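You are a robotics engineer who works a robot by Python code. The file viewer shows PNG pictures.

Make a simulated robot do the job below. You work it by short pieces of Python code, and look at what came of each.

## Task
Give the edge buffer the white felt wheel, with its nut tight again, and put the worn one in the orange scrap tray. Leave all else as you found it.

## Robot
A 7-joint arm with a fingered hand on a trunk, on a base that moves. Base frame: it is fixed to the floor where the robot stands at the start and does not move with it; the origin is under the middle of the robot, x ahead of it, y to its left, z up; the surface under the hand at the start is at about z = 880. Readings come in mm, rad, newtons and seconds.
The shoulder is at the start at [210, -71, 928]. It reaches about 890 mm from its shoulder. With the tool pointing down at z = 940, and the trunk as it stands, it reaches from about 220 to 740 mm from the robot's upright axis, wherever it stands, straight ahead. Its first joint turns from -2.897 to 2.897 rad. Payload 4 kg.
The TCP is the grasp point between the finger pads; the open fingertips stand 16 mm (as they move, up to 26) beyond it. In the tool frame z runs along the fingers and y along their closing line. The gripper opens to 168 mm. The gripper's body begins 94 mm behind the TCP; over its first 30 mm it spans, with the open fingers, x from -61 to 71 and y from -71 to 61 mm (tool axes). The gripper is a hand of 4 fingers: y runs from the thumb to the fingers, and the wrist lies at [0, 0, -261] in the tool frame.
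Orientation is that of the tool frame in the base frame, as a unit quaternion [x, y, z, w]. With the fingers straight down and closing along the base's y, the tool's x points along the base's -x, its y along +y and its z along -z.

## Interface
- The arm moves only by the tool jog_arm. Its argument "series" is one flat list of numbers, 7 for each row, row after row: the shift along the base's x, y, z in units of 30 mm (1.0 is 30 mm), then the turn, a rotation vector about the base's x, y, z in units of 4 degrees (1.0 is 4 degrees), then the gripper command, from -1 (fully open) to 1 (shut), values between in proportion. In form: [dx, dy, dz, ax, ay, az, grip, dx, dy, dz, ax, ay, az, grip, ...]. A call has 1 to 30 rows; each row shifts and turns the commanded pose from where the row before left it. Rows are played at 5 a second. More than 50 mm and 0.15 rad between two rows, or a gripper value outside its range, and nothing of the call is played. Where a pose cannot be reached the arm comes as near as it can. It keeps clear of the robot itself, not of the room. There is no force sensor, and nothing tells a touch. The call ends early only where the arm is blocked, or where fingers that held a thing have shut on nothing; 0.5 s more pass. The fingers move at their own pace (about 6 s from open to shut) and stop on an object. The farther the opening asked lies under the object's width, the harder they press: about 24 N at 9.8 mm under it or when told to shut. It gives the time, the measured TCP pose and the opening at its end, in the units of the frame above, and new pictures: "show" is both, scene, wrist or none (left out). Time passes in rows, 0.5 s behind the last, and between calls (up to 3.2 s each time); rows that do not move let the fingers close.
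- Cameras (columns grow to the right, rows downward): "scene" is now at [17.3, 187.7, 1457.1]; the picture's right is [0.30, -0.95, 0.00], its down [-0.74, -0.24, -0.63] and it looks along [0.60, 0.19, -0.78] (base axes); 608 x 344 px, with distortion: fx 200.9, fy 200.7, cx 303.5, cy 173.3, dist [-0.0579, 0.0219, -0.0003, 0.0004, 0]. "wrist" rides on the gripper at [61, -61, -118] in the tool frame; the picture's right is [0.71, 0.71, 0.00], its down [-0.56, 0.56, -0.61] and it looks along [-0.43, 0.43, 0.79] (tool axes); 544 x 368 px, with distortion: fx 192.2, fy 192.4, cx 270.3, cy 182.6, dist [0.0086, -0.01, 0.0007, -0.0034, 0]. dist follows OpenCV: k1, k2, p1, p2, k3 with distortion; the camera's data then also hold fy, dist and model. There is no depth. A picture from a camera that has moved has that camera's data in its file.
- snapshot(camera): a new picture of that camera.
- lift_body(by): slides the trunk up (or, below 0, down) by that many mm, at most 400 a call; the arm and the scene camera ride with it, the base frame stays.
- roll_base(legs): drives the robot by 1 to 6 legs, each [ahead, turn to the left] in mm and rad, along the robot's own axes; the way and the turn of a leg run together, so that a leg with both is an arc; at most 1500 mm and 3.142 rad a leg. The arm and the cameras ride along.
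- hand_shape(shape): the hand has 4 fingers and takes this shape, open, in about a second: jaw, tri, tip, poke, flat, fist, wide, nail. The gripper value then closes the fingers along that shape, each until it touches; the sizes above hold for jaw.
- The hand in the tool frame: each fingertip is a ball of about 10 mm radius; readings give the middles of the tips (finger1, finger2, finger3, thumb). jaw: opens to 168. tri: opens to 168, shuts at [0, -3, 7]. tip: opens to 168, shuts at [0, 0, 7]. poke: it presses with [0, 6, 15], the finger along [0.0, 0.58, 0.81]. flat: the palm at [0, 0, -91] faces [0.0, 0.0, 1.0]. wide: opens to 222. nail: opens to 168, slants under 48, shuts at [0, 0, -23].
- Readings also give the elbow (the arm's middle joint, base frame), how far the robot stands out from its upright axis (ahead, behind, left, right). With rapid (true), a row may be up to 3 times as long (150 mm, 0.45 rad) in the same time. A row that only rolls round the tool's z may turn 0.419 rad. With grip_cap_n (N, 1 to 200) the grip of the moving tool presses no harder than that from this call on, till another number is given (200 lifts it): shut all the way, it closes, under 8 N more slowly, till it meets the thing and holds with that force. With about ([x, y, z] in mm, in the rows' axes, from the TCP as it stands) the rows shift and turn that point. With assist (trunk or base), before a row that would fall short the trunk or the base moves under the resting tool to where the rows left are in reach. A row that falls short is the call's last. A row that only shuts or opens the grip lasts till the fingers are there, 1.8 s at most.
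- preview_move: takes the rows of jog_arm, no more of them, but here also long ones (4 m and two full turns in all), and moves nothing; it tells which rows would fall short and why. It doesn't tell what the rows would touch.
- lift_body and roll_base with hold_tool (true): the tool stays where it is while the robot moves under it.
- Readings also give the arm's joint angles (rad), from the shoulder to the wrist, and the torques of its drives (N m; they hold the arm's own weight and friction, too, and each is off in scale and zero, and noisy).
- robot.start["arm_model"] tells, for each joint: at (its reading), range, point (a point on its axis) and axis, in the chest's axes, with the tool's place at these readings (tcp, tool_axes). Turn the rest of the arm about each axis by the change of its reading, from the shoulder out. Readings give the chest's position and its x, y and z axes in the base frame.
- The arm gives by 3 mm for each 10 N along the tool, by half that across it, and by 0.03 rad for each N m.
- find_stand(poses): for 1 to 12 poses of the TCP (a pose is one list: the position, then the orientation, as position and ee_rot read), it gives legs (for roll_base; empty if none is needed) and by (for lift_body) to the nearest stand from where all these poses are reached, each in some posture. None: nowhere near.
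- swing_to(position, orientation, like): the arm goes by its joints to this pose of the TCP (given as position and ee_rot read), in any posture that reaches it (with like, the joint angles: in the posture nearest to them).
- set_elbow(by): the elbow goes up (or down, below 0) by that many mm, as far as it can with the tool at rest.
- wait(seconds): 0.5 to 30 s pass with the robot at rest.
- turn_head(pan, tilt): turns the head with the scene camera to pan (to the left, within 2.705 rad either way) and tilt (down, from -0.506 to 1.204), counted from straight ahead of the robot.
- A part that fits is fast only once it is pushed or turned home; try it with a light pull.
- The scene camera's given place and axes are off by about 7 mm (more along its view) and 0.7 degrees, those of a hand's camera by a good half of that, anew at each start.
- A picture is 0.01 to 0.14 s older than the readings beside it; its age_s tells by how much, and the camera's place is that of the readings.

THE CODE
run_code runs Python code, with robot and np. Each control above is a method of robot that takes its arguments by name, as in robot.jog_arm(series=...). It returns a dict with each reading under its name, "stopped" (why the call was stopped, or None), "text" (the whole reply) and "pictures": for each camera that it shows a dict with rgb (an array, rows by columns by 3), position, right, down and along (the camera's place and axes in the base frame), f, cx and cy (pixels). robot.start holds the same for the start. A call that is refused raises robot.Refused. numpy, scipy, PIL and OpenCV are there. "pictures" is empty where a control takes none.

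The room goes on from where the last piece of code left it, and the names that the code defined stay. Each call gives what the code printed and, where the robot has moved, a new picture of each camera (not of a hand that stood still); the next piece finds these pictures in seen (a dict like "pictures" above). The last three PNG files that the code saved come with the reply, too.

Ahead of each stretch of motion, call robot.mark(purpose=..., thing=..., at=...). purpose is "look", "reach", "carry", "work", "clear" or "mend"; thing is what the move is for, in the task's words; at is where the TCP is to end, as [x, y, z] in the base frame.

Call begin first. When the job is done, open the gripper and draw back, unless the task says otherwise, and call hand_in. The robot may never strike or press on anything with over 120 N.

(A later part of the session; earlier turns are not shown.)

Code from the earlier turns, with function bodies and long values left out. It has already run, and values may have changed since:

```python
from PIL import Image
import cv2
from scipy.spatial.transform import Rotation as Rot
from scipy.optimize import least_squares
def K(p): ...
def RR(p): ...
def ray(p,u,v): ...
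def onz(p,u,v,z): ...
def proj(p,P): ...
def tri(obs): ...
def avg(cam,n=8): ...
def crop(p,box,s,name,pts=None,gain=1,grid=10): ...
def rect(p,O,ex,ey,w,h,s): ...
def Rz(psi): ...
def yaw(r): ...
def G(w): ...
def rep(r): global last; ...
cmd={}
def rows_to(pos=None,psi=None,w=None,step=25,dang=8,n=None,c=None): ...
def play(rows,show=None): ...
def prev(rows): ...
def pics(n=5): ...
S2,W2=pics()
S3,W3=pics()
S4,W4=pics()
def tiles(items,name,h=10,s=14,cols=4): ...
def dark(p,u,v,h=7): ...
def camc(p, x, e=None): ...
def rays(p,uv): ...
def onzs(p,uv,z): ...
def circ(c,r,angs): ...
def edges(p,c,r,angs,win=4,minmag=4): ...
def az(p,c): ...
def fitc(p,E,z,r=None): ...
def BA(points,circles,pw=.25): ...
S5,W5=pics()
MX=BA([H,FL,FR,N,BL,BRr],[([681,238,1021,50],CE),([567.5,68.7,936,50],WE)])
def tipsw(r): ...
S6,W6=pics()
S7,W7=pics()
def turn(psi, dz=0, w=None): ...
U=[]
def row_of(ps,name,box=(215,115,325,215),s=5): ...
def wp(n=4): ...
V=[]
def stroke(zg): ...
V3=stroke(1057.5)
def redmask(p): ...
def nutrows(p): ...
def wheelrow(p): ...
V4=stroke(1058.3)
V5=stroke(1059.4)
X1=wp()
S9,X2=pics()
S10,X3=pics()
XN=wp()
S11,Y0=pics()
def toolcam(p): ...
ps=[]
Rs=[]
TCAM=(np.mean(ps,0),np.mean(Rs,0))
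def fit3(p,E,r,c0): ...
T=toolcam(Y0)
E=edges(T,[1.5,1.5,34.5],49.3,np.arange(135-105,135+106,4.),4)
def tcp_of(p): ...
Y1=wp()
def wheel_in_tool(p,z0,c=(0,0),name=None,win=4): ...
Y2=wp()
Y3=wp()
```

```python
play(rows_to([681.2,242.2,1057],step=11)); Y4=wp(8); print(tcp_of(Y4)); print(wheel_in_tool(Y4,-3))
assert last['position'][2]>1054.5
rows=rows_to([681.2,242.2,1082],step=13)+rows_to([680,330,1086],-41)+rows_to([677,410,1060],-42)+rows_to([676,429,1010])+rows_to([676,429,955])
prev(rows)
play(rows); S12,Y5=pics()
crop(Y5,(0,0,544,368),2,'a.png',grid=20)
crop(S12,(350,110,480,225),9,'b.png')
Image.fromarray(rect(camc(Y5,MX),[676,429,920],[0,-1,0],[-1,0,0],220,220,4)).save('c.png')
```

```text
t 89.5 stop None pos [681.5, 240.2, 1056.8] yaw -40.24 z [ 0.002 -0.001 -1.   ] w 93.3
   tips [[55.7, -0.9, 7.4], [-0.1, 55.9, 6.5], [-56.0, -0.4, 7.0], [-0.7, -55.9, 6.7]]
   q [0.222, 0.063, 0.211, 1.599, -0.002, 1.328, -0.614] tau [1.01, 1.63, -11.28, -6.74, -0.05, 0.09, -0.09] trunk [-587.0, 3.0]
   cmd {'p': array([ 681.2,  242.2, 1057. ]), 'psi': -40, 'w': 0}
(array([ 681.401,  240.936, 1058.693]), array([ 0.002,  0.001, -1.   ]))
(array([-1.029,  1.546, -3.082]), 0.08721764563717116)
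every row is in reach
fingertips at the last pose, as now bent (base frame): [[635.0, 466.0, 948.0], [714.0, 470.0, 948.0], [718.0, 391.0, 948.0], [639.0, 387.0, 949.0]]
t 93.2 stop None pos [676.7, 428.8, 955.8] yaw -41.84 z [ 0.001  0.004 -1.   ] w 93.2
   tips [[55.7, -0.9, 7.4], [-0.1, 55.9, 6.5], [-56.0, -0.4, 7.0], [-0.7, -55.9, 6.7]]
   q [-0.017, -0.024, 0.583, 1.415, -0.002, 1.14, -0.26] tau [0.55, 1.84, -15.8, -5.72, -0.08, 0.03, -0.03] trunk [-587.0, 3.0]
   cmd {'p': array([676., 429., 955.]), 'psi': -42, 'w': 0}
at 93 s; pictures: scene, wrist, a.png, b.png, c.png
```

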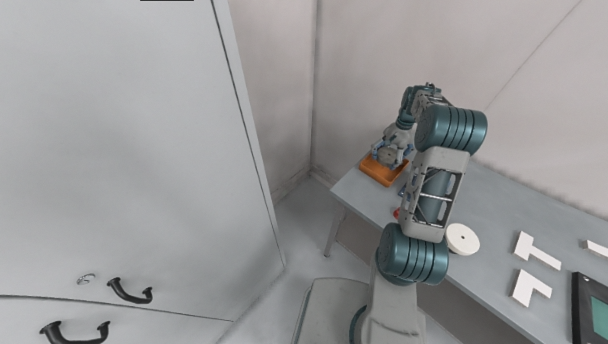

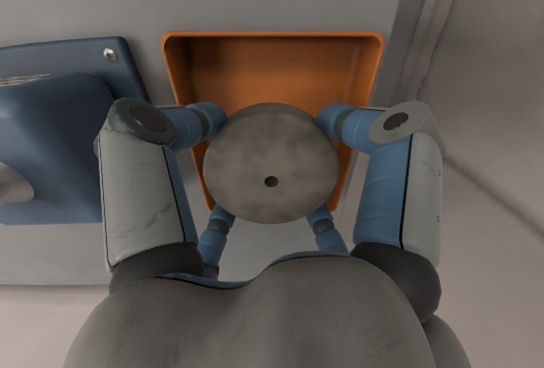

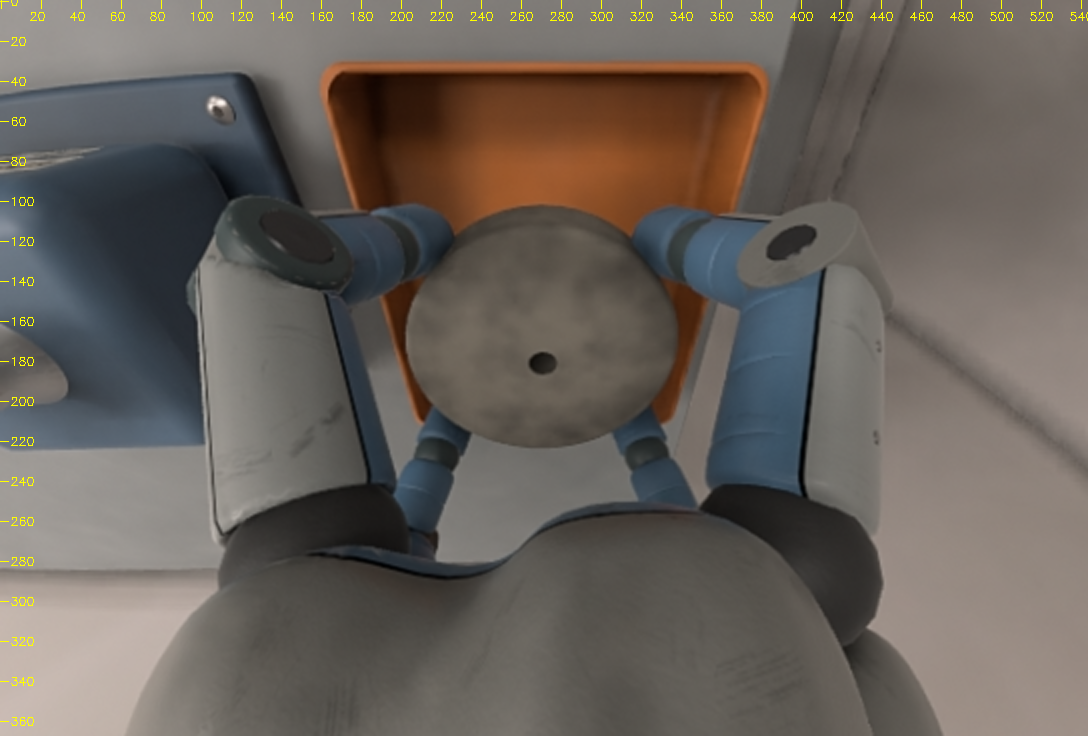

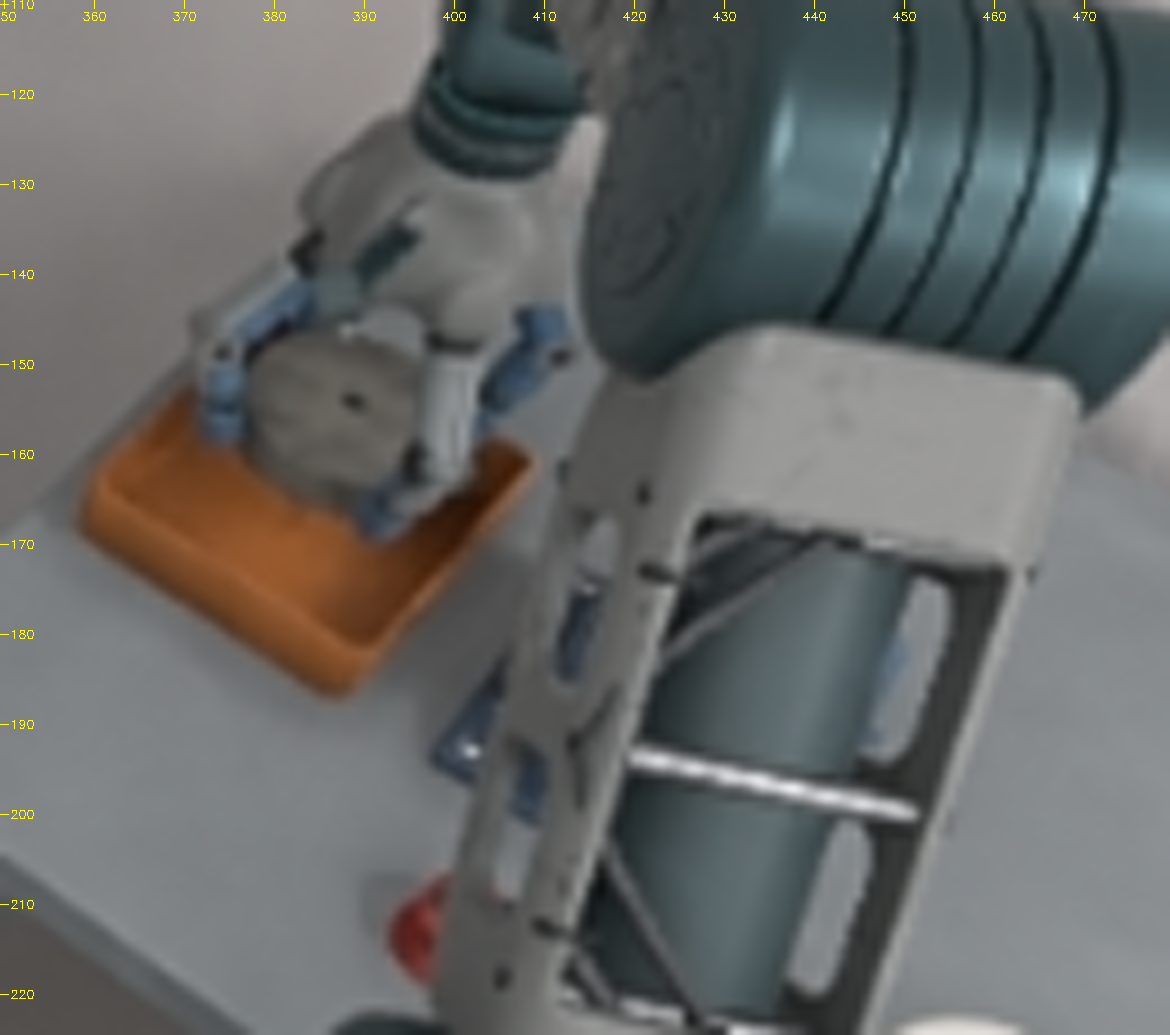

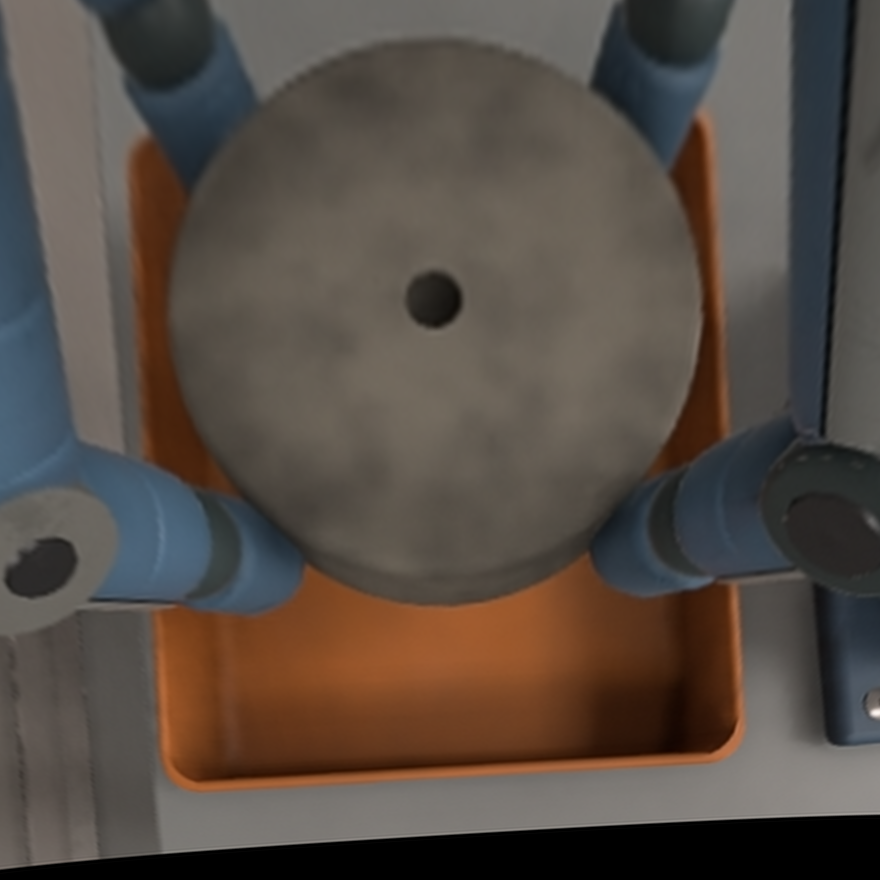

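```python
play(rows_to([676,429,907],step=16)); t0=np.array(last['joint torques'])
for z in (899.5,897,894.5):
    play(rows_to([676,429,z],step=4)); d=np.array(last['joint torques'])-t0; print(d)
    if d[2]+d[3]>1.6: break
Y6=wp(); print(wheel_in_tool(Y6,-3))
```

```text
t 94.4 stop None pos [677.3, 427.6, 907.1] yaw -41.84 z [ 0.001  0.004 -1.   ] w 93.2
   tips [[55.7, -0.9, 7.4], [-0.1, 55.9, 6.5], [-56.0, -0.4, 7.0], [-0.7, -55.9, 6.7]]
   q [-0.016, -0.026, 0.651, 1.478, -0.002, 1.009, -0.26] tau [0.45, 1.63, -16.51, -5.55, -0.1, 0.1, -0.05] trunk [-587.0, 3.0]
   cmd {'p': array([676., 429., 907.]), 'psi': -42, 'w': 0}
t 95.3 stop None pos [677.9, 428.9, 901.6] yaw -41.84 z [ 0.005  0.002 -1.   ] w 93.2
   tips [[55.7, -0.9, 7.4], [-0.1, 55.9, 6.5], [-56.0, -0.4, 7.0], [-0.7, -55.9, 6.7]]
   q [-0.016, -0.026, 0.663, 1.482, 0.0, 0.993, -0.26] tau [0.42, 1.77, -15.13, -4.94, -0.12, 0.09, -0.06] trunk [-587.0, 3.0]
   cmd {'p': array([676. , 429. , 899.5]), 'psi': -42, 'w': 0}
[-0.03  0.14  1.38  0.61 -0.02 -0.01 -0.01]
(array([-1.227,  1.436, -3.051]), 0.10263500551547367)
at 95 s; pictures: scene, wrist
```

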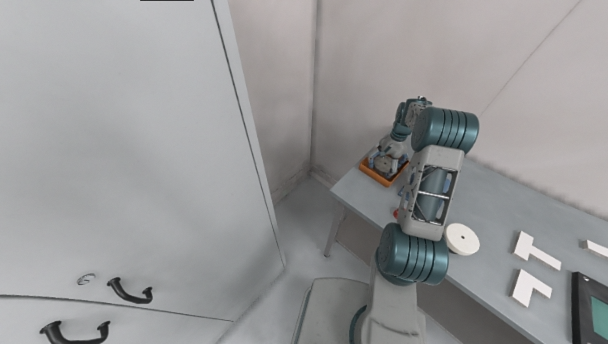

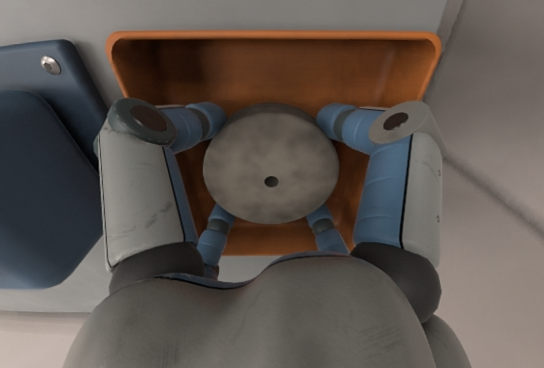

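```python
robot.mark(purpose='clear',thing='worn wheel',at=[676,429,960])
play(rows_to([676,429,901],w=111,n=1)+rows_to(n=1))
assert last['grip_width']>105
play(rows_to([676,429,960],step=20)); Y7=wp()
robot.mark(purpose='reach',thing='white felt wheel',at=[566,69,932])
play(rows_to([668,410,1040],-41,124)+rows_to([652,355,1074],-40)+rows_to([620,245,1076])); S13,Y8=pics()
play(rows_to([586,135,1072])+rows_to([570,82,1035])+rows_to([566,69,975])); S14,Y9=pics()
crop(Y7,(130,0,410,260),3,'a.png',grid=20)
crop(Y8,(190,70,350,240),6,'b.png')
print(wheel_in_tool(Y9,39,name='c.png',win=6))
```

```text
t 96.3 stop None pos [677.8, 429.0, 901.4] yaw -41.84 z [ 0.001  0.004 -1.   ] w 111.5
   tips [[65.0, 0.2, 6.5], [-0.3, 64.6, 7.3], [-66.6, 0.2, 6.3], [-0.2, -65.4, 6.1]]
   q [-0.016, -0.026, 0.663, 1.482, -0.002, 0.993, -0.26] tau [0.54, 1.85, -15.37, -5.92, -0.18, 0.21, -0.03] trunk [-587.0, 3.0]
   cmd {'p': array([676., 429., 901.]), 'psi': -42, 'w': 111}
t 97.4 stop None pos [677.0, 430.5, 960.2] yaw -41.84 z [-0.001 -0.002 -1.   ] w 111.5
   tips [[65.0, 0.2, 6.5], [-0.3, 64.6, 7.3], [-64.7, -0.1, 7.0], [-0.2, -65.4, 6.1]]
   q [-0.019, -0.026, 0.586, 1.391, 0.003, 1.166, -0.26] tau [0.16, 1.87, -15.41, -6.18, -0.06, 0.2, -0.04] trunk [-587.0, 3.0]
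   cmd {'p': array([676., 429., 960.]), 'psi': -42, 'w': 111}
t 100.3 stop None pos [621.0, 242.9, 1075.5] yaw -40.13 z [ 0.001 -0.004 -1.   ] w 122.4
   tips [[70.8, 0.1, 6.4], [0.1, 71.6, 6.6], [-70.7, 0.7, 7.4], [0.0, -70.9, 5.3]]
   q [0.204, 0.028, -0.012, 1.81, 0.017, 1.344, -0.581] tau [0.65, 1.49, -8.38, -6.23, -0.03, 0.22, -0.06] trunk [-587.0, 3.0]
   cmd {'p': array([ 620.,  245., 1076.]), 'psi': -40, 'w': 124}
t 102.9 stop None pos [567.7, 66.8, 973.8] yaw -39.99 z [-0.001 -0.004 -1.   ] w 122.4
   tips [[70.8, 0.1, 6.4], [0.1, 71.6, 6.6], [-70.7, 0.7, 7.4], [0.0, -70.9, 5.3]]
   q [0.543, 0.099, -0.178, 2.349, 0.003, 0.972, -0.979] tau [0.47, 1.93, -5.81, -5.05, 0.0, 0.11, -0.04] trunk [-587.0, 3.0]
   cmd {'p': array([566.,  69., 975.]), 'psi': -40, 'w': 124}
(array([ 1.531,  1.955, 40.07 ]), 0.08555436965939123)
at 103 s; pictures: scene, wrist, a.png, b.png, c.png
```

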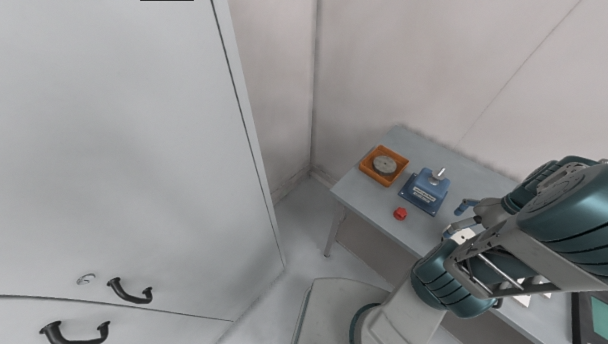

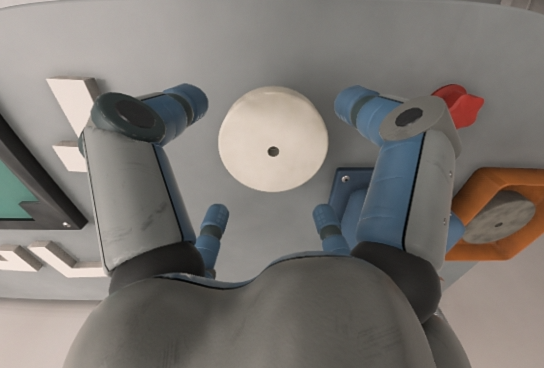

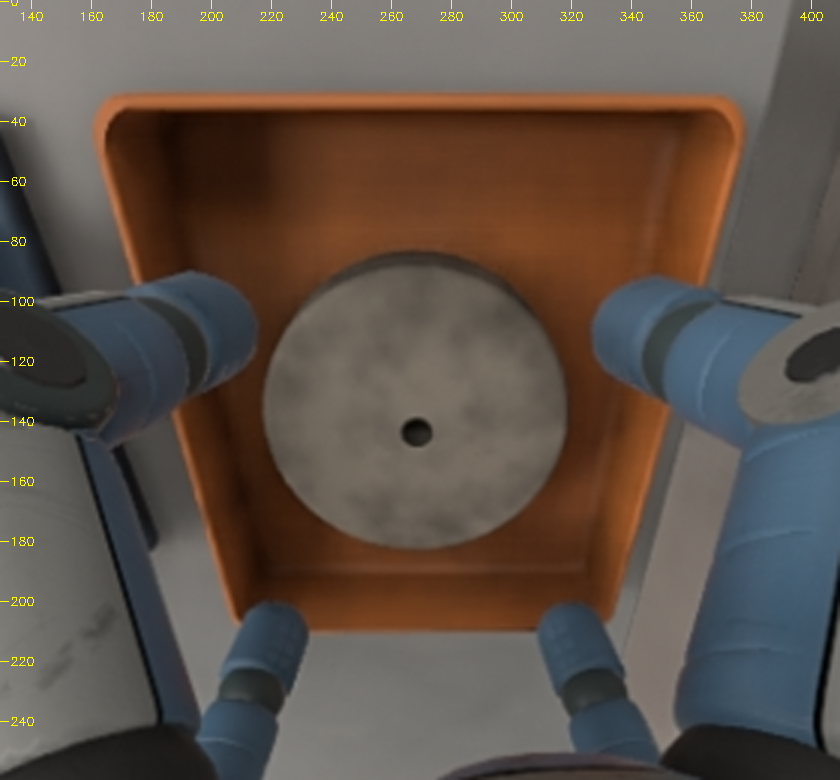

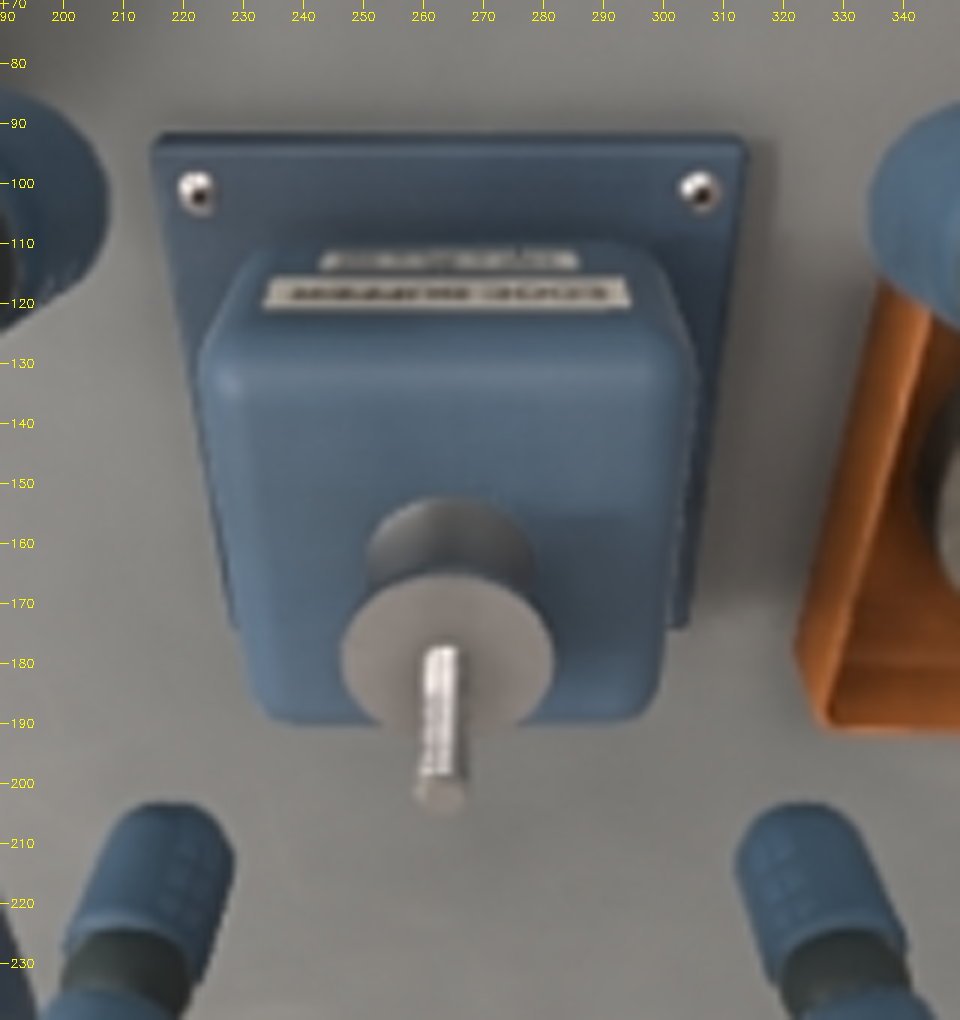

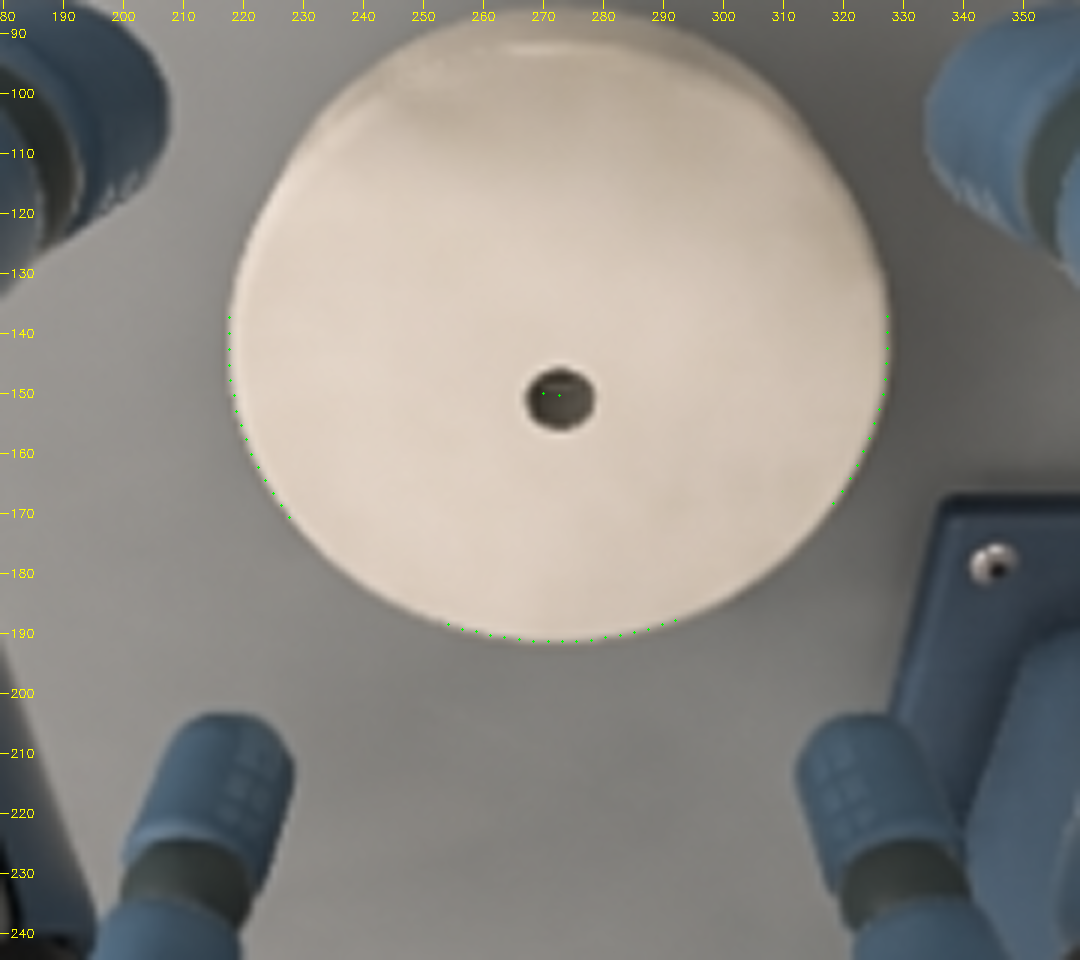

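```python
play(rows_to([564.5,70.8,931.8],w=114,step=15)); Z0=wp(); x,e=wheel_in_tool(Z0,-3); print(x,e)
d=Rz(-40).apply(x-np.array([-1.03,1.52,-3.05])); print(d)
assert np.linalg.norm(d)<4
play(rows_to(cmd['p']+d,w=0,n=1)+rows_to(n=4)); Z1=wp(); print(wheel_in_tool(Z1,-3,name='a.png'))
```

```text
t 104.0 stop None pos [564.7, 71.0, 932.0] yaw -39.99 z [ 0.001 -0.003 -1.   ] w 112.6
   tips [[65.7, 0.0, 6.8], [-0.5, 65.8, 6.9], [-65.7, -0.4, 7.6], [0.6, -66.1, 6.3]]
   q [0.538, 0.096, -0.093, 2.435, 0.003, 0.799, -0.97] tau [0.28, 1.58, -6.31, -4.63, -0.01, 0.14, -0.07] trunk [-587.0, 3.0]
   cmd {'p': array([564.5,  70.8, 931.8]), 'psi': -40, 'w': 114}
[-3.309  2.535 -2.3  ] 0.06427469843827183
[ 2.398 -0.687 -0.75 ]
t 105.5 stop None pos [566.6, 69.3, 930.4] yaw -39.99 z [ 0.001 -0.003 -1.   ] w 93.1
   tips [[57.3, 0.0, 6.7], [-0.2, 55.1, 6.1], [-55.4, 0.6, 7.0], [-0.3, -55.5, 6.4]]
   q [0.539, 0.096, -0.08, 2.428, 0.003, 0.792, -0.972] tau [0.34, 1.59, -6.43, -4.77, -0.08, 0.12, -0.05] trunk [-587.0, 3.0]
   cmd {'p': array([566.898,  70.113, 931.05 ]), 'psi': -40, 'w': 0}
(array([-0.668,  1.976, -3.902]), 0.11164624204916862)
at 105 s; pictures: scene, wrist, a.png
```

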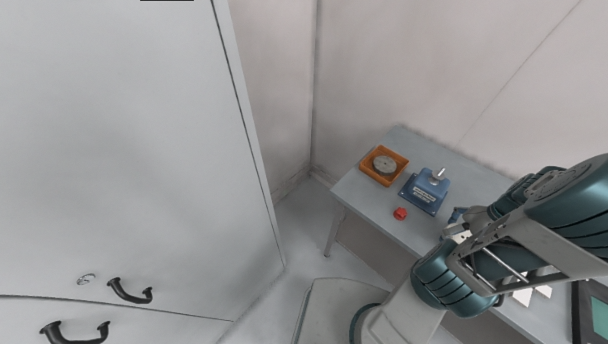

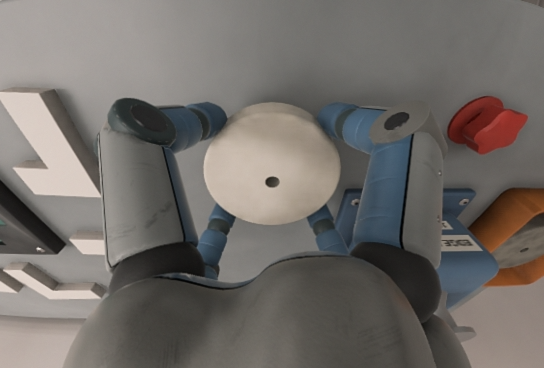

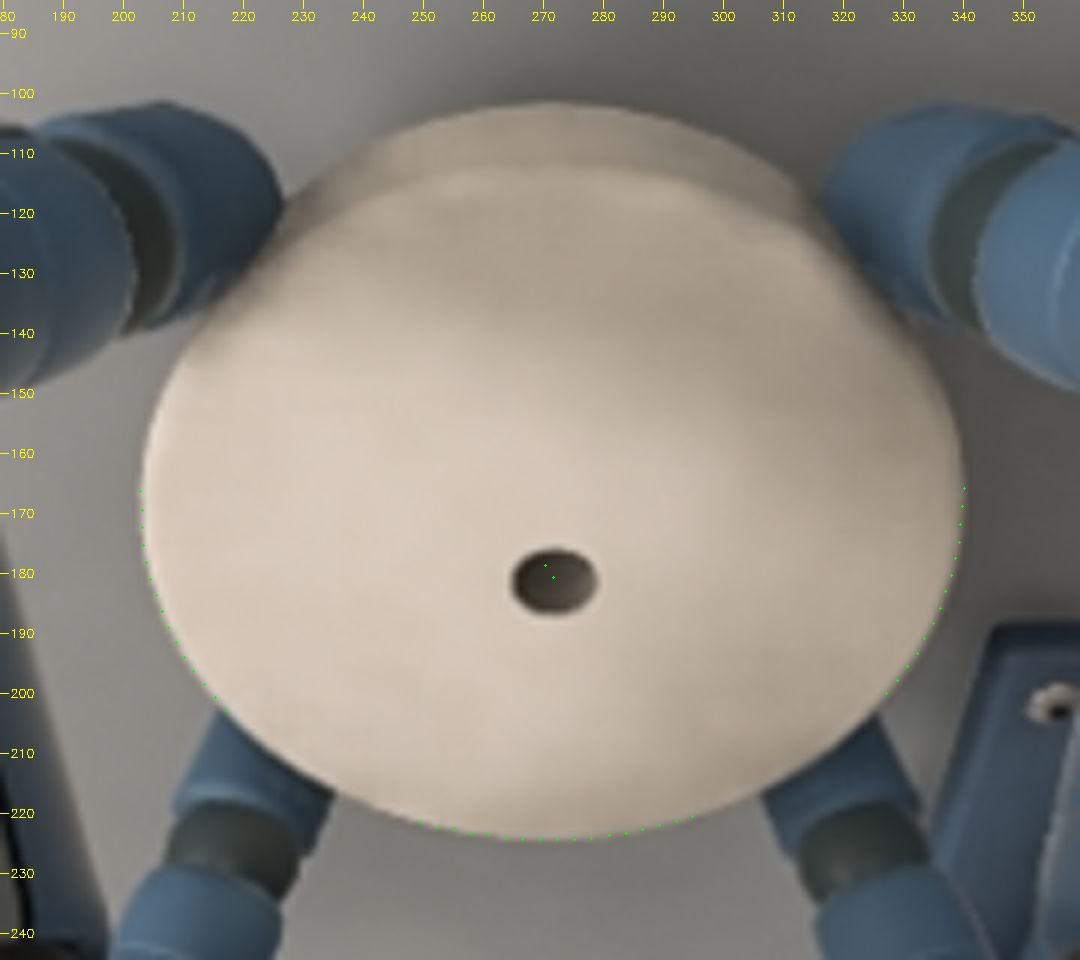

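```python
robot.mark(purpose='carry',thing='white felt wheel',at=[681,241,1021])
p0=cmd['p'].copy()
play(rows_to(p0+[0,0,36],step=12)+rows_to([578,88,1050])+rows_to([612,138,1082])+rows_to([672,228,1082])+rows_to([680.8,241.2,1073],n=1)+rows_to([680.8,241.2,1064],n=1))
S15,Z2=pics(8); print(tcp_of(Z2)); print(wheel_in_tool(Z2,-3))
crop(Y4,(0,0,544,300),2,'a.png',grid=20); crop(Z2,(0,0,544,300),2,'b.png',grid=20)
```

```text
t 109.4 stop None pos [681.7, 242.3, 1063.3] yaw -39.99 z [ 0.001 -0.003 -1.   ] w 93.0
   tips [[57.3, 0.0, 6.7], [-0.2, 55.1, 6.1], [-55.4, 0.6, 7.0], [-0.3, -55.5, 6.4]]
   q [0.234, 0.037, 0.211, 1.58, 0.01, 1.351, -0.616] tau [0.86, 2.1, -11.9, -6.17, -0.15, 0.07, -0.08] trunk [-587.0, 3.0]
   cmd {'p': array([ 680.8,  241.2, 1064. ]), 'psi': -40, 'w': 0}
(array([ 682.333,  242.033, 1064.872]), array([-0.   , -0.003, -1.   ]))
(array([-1.415,  2.415, -3.269]), 0.10580106807459444)
at 109 s; pictures: scene, wrist, a.png, b.png
```

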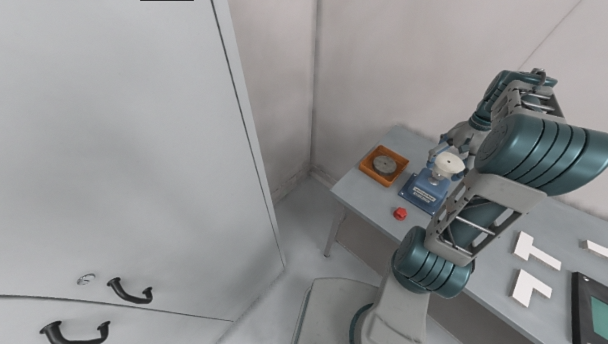

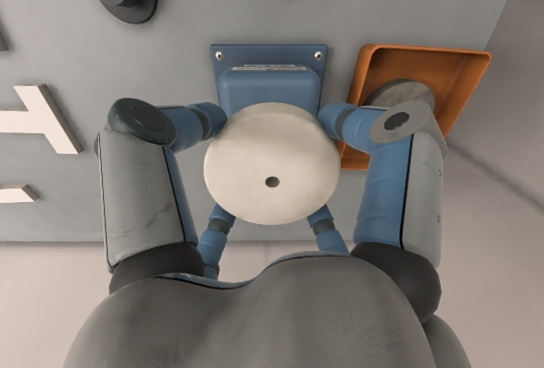

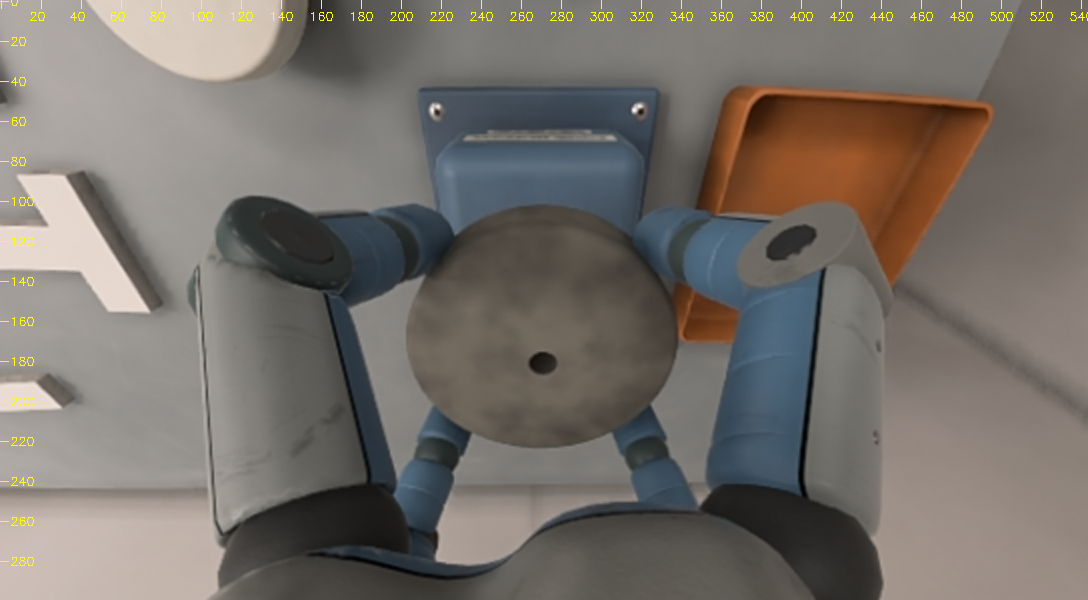

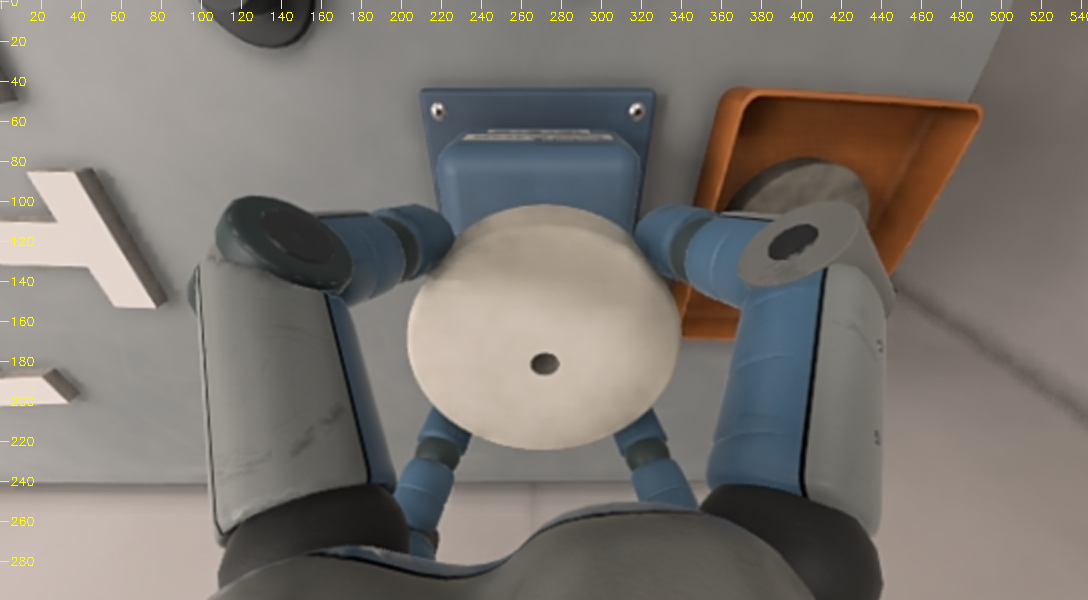

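```python
REF=camc(Y4,MX)
FE=[((217.5,54.5),887,13),((319,54.5),887,13),((233,68),930,8),((306,68),930,8),((10,87),887,12),((33,86.5),887,12),((53,154),887,14),((75,154.5),887,14),((40,134),887,12),((24,113),887,12),((28,200),887,22),((366,46),920,13),((492,54),920,12),((343,168),920,10)]
FP=np.array([onz(REF,*uv,z) for uv,z,h in FE])
def rectf(p,O,h,s=3):
    xs,ys=np.meshgrid(np.arange(-h*s,h*s+1)/s,np.arange(-h*s,h*s+1)/s)
    P=np.array(O)+np.stack([xs,ys,0*xs],-1); uv=proj(p,P.reshape(-1,3)).reshape(xs.shape+(2,)).astype(np.float32)
    return cv2.remap(np.array(p['rgb'],np.float32)@np.array([.5,.3,.2] if O[1]<340 else [0,.3,.7],np.float32),uv[...,0],uv[...,1],cv2.INTER_CUBIC,borderMode=cv2.BORDER_REPLICATE)
def locate(p,verbose=True):
    c=camc(p,MX)
    for it in range(2):
        P3=[];UV=[]
        for P,(uv,z,h) in zip(FP,FE):
            a,b=rectf(REF,P,h),rectf(c,P,h)
            try: cc,Wm=cv2.findTransformECC(a,b,np.eye(2,3,dtype=np.float32),cv2.MOTION_TRANSLATION,(3,100,1e-6),None,3)
            except cv2.error: continue
            if cc>.9: P3.append(P);UV.append(proj(c,P+[Wm[0,2]/3,Wm[1,2]/3,0])[0])
        P3=np.array(P3);UV=np.array(UV)
        f=least_squares(lambda e:np.r_[((proj(camc(p,MX,e),P3)-UV)/.12).ravel(),e[:3]/2,e[3:]/.25],np.zeros(6),loss='soft_l1'); c=camc(p,MX,f.x)
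    if verbose: print('   n',len(P3),'e',f.x,'rms px %.2f'%(np.sqrt(np.mean(f.fun[:-6]**2))*.12))
    return c
def t2w(c,P):
    T=toolcam(c); return RR(c).T@(RR(T)@(np.array(P)-T['position']))+c['position']
def w2t(c,P):
    T=toolcam(c); return RR(T).T@(RR(c)@(np.array(P)-c['position']))+T['position']
print('old wheel bore at tip',t2w(REF,[-1.03,1.55,18]))
for p,uv in ((Y0,(273.4,161.9)),(Y1,(271.4,191.3)),(Y2,(270.3,193.4)),(Y3,(270.7,181)),(Y8,(263,201.8))):
    c=locate(p); print(t2w(c,[0,0,0]),'tip ray at 1039/1041',onz(c,*uv,1039),onz(c,*uv,1041))
c=locate(Y3); print('old wheel Y3',t2w(c,[-1.03,1.5,-3.09]))
c=locate(Z2); print('TCP',t2w(c,[0,0,0]),'new bore bottom',t2w(c,[-1.415,2.415,21.7]))
print(dark(Y4,270.7,180.8,10),dark(Z2,272,181.5,10))
```

```text
old wheel bore at tip [ 683.121  241.515 1040.584]
   n 13 e [-1.29   0.665  1.638  0.066 -0.002 -0.038] rms px 0.10
[ 681.876  238.683 1061.945] tip ray at 1039/1041 [ 683.732  241.598 1039.   ] [ 682.489  241.438 1041.   ]
   n 11 e [-1.944  0.407  1.369 -0.116 -0.028  0.105] rms px 0.40
[ 681.686  240.687 1023.881] tip ray at 1039/1041 [ 684.213  241.443 1039.   ] [ 682.489  241.263 1041.   ]
   n 11 e [-0.935 -0.871  0.882 -0.02   0.035 -0.067] rms px 0.36
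[ 680.975  241.275 1022.777] tip ray at 1039/1041 [ 684.559  241.332 1039.   ] [ 682.796  241.165 1041.   ]
   n 12 e [-1.343  0.192  1.129 -0.135  0.099  0.032] rms px 0.17
[ 681.418  241.016 1036.894] tip ray at 1039/1041 [ 684.871  241.498 1039.   ] [ 683.326  241.343 1041.   ]
   n 7 e [-1.647 -0.54   1.446 -0.054 -0.028 -0.012] rms px 0.18
[ 620.368  243.507 1076.541] tip ray at 1039/1041 [ 684.358  240.885 1039.   ] [ 682.43   240.816 1041.   ]
   n 12 e [-1.343  0.192  1.129 -0.135  0.099  0.032] rms px 0.17
old wheel Y3 [ 683.166  241.492 1039.989]
   n 13 e [-1.061  0.257  0.     0.004 -0.032 -0.02 ] rms px 0.11
TCP [ 681.098  242.34  1064.711] new bore bottom [ 683.721  243.21  1043.006]
(np.float64(270.8316633905637), np.float64(181.1125312389468)) (np.float64(271.81971283805024), np.float64(181.54066451253294))
at 109 s; pictures: none, as the robot has not moved
```

```python
SP=np.array([683.1,241.4,1040.5])
def bore_err(p):
    x,e=wheel_in_tool(p,-3.3,(-1.4,2.4)); c=locate(p); b=t2w(c,[-1.3,2.3,21.7]); print('   in hand',x,'bore-spindle',b-SP); return b-SP
play(rows_to(cmd['p']+[-.6,-1.9,-.8],n=1)); Z3=wp(6); d=bore_err(Z3)
```

```text
t 109.9 stop None pos [681.1, 238.7, 1062.5] yaw -39.99 z [ 0.001 -0.003 -1.   ] w 93.0
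   tips [[57.3, 0.0, 6.7], [-0.2, 55.1, 6.1], [-55.4, 0.6, 7.0], [-0.3, -55.5, 6.4]]
   q [0.237, 0.038, 0.206, 1.588, 0.009, 1.347, -0.62] tau [0.63, 2.01, -11.79, -5.98, -0.17, 0.09, -0.06] trunk [-587.0, 3.0]
   cmd {'p': array([ 680.2,  239.3, 1063.2]), 'psi': -40, 'w': 0}
   n 13 e [-0.886 -1.014  0.828  0.067 -0.033  0.052] rms px 0.08
   in hand [-1.402  2.412 -3.271] bore-spindle [-0.39  -0.954  1.787]
at 110 s; pictures: scene, wrist
```

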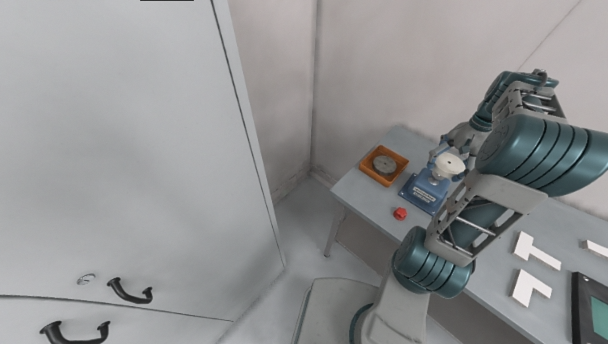

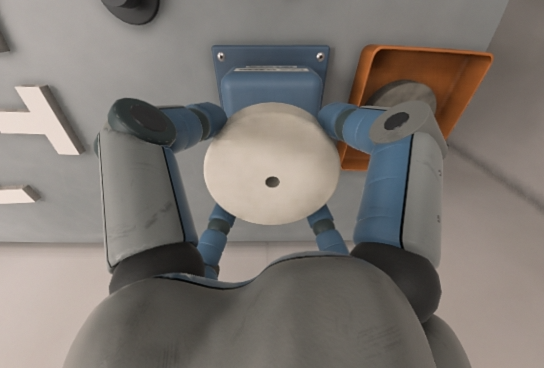

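```python
t0=np.array(last['joint torques'])
play(rows_to(cmd['p']+[.3,.7,-1.0],n=1)+rows_to(cmd['p']+[0,0,-5],n=2)); Z4=wp(6); d=bore_err(Z4); print(np.array(last['joint torques'])-t0)
```

```text
t 110.8 stop None pos [682.2, 239.7, 1056.5] yaw -39.88 z [-0.003 -0.001 -1.   ] w 93.0
   tips [[57.3, 0.0, 6.7], [-0.2, 55.1, 6.1], [-55.4, 0.6, 7.0], [-0.3, -55.5, 6.4]]
   q [0.237, 0.038, 0.215, 1.597, 0.009, 1.332, -0.62] tau [1.0, 2.23, -11.81, -6.25, -0.02, -0.23, 0.0] trunk [-587.0, 3.0]
   cmd {'p': array([ 680.5,  240. , 1057.2]), 'psi': -40, 'w': 0}
   n 13 e [-0.536  0.884  1.171 -0.029  0.098  0.007] rms px 0.09
   in hand [-1.359  2.407 -3.282] bore-spindle [ 0.797 -0.585 -3.93 ]
[ 0.37  0.22 -0.02 -0.27  0.15 -0.32  0.06]
at 111 s; pictures: scene, wrist
```

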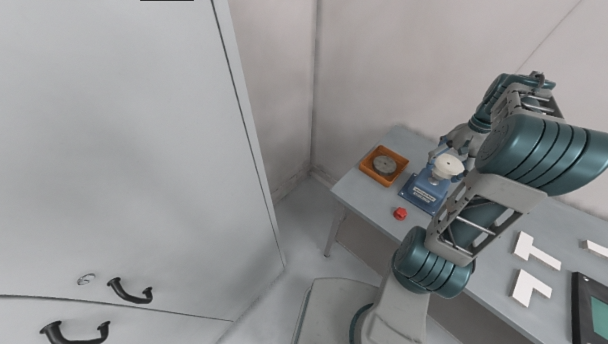

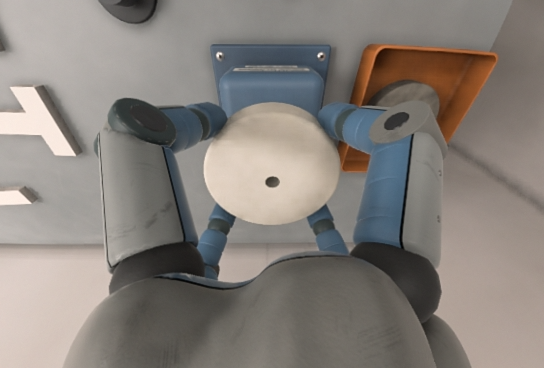

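```python
play(rows_to([680.0,240.4,1049],n=2)); d=np.array(last['joint torques'])-t0; print(d)
assert last['position'][2]<1051.5
play(rows_to([680.0,240.4,1024],step=7)+rows_to([680.0,240.4,1019.3],n=2)); print(np.array(last['joint torques'])-t0)
Z5=wp(6); print(wheel_in_tool(Z5,-3.3,(-1.4,2.4)))
row_of([Y2,Z5],'a.png',(195,90,345,235),5)
```

```text
t 111.5 stop None pos [681.5, 240.5, 1049.0] yaw -40.13 z [ 0.001 -0.003 -1.   ] w 93.0
   tips [[57.3, 0.0, 6.7], [-0.2, 55.1, 6.1], [-55.4, 0.6, 7.0], [-0.3, -55.5, 6.4]]
   q [0.237, 0.038, 0.22, 1.62, 0.007, 1.304, -0.618] tau [0.38, 1.82, -11.93, -6.27, -0.05, 0.02, -0.07] trunk [-587.0, 3.0]
   cmd {'p': array([ 680. ,  240.4, 1049. ]), 'psi': -40, 'w': 0}
[-0.25 -0.19 -0.14 -0.29  0.12 -0.07 -0.01]
t 113.2 stop None pos [681.9, 239.8, 1021.1] yaw -40.13 z [ 0.002 -0.001 -1.   ] w 93.0
   tips [[57.3, 0.0, 6.7], [-0.2, 55.1, 6.1], [-55.4, 0.6, 7.0], [-0.3, -55.5, 6.4]]
   q [0.237, 0.04, 0.239, 1.695, 0.003, 1.208, -0.614] tau [0.36, 2.03, -11.07, -5.31, -0.19, 0.19, 0.01] trunk [-587.0, 3.0]
   cmd {'p': array([ 680. ,  240.4, 1019.3]), 'psi': -40, 'w': 0}
[-0.27  0.02  0.72  0.67 -0.02  0.1   0.07]
(array([-0.819,  2.067, -3.859]), 0.10798436862575755)
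at 113 s; pictures: scene, wrist, a.png
```

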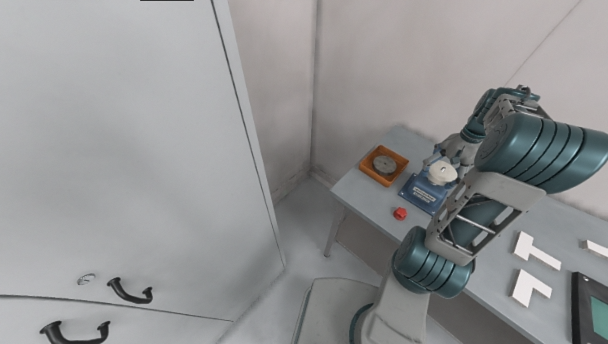

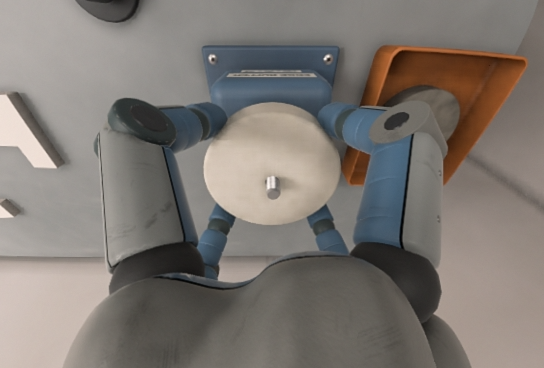

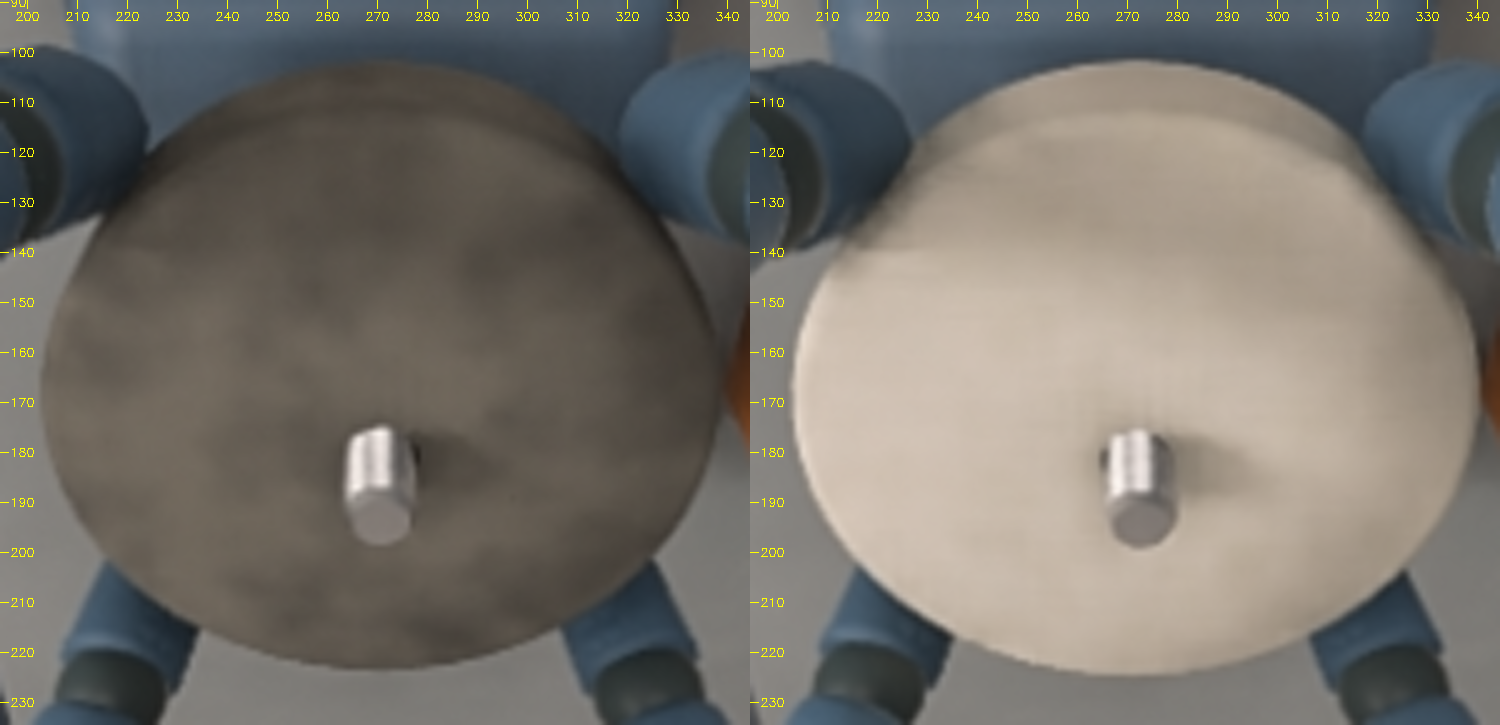

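```python
robot.mark(purpose='clear',thing='white felt wheel',at=[680,240,1072])
play(rows_to([680,240.4,1021],w=118,n=1)+rows_to(n=1)); assert last['grip_width']>108
play(rows_to([680,240.4,1072],step=18)); Z6=wp()
robot.mark(purpose='reach',thing='nut of the edge buffer',at=[525,255,903])
play(rows_to([600,248,1076],-50,66)+rows_to([548,253,1066],-58)+rows_to([528,255,1025],-64)+rows_to([525,255,940],-66.5)+rows_to([525,255,903.3],step=13))
N0=wp(); row_of([XN,N0],'a.png',(205,105,335,215),6)
crop(Z6,(190,60,350,220),5,'b.png')
for p in (X1,V5[1],V4[1],U[1]):
    c=locate(p); print('spindle axis in tool',w2t(c,SP),t2w(c,[0,0,0]))
```

```text
t 114.2 stop None pos [680.8, 240.0, 1022.0] yaw -40.13 z [ 0.001 -0.003 -1.   ] w 117.7
   tips [[69.0, 0.3, 6.2], [-0.7, 67.9, 7.5], [-67.8, -0.1, 7.0], [-0.6, -69.2, 5.8]]
   q [0.237, 0.04, 0.236, 1.695, 0.007, 1.213, -0.616] tau [0.22, 1.53, -11.18, -6.04, 0.0, 0.15, -0.09] trunk [-587.0, 3.0]
   cmd {'p': array([ 680. ,  240.4, 1021. ]), 'psi': -40, 'w': 118}
t 115.3 stop None pos [680.8, 239.9, 1072.3] yaw -40.13 z [ 0.001 -0.003 -1.   ] w 117.7
   tips [[69.0, 0.3, 6.2], [-0.7, 67.9, 7.5], [-67.8, -0.1, 7.0], [-0.6, -69.2, 5.8]]
   q [0.239, 0.035, 0.206, 1.555, 0.012, 1.381, -0.621] tau [0.46, 1.77, -11.09, -6.26, -0.11, 0.13, -0.06] trunk [-587.0, 3.0]
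   cmd {'p': array([ 680. ,  240.4, 1072. ]), 'psi': -40, 'w': 118}
t 119.0 stop None pos [525.3, 256.0, 904.9] yaw -66.59 z [-0.003 -0.001 -1.   ] w 64.2
   tips [[42.4, 0.0, 7.1], [0.0, 41.7, 7.2], [-42.6, 0.1, 6.7], [-0.4, -42.0, 7.1]]
   q [0.04, 0.14, -0.024, 2.491, 0.0, 0.681, -0.051] tau [0.11, 2.01, -6.59, -3.93, -0.08, 0.15, -0.07] trunk [-587.0, 3.0]
   cmd {'p': array([525. , 255. , 903.3]), 'psi': -66.5, 'w': 66}
   n 7 e [-0.655  0.529  1.308 -0.032 -0.113 -0.158] rms px 0.32
spindle axis in tool [-1.679  2.012 25.495] [ 680.515  242.109 1065.989]
   n 5 e [-1.182  1.485  0.041 -0.034 -0.016 -0.101] rms px 0.45
spindle axis in tool [-2.235  1.944 20.587] [ 680.585  243.08  1061.078]
   n 4 e [-1.1   -0.109  1.342 -0.242 -0.117 -0.16 ] rms px 0.11
spindle axis in tool [-1.487  1.996 18.418] [ 680.816  242.267 1058.924]
   n 7 e [-0.438 -0.903  2.16  -0.04  -0.063  0.015] rms px 0.91
spindle axis in tool [-2.124  2.796 15.806] [ 680.192  239.497 1056.314]
at 119 s; pictures: scene, wrist, a.png, b.png
```

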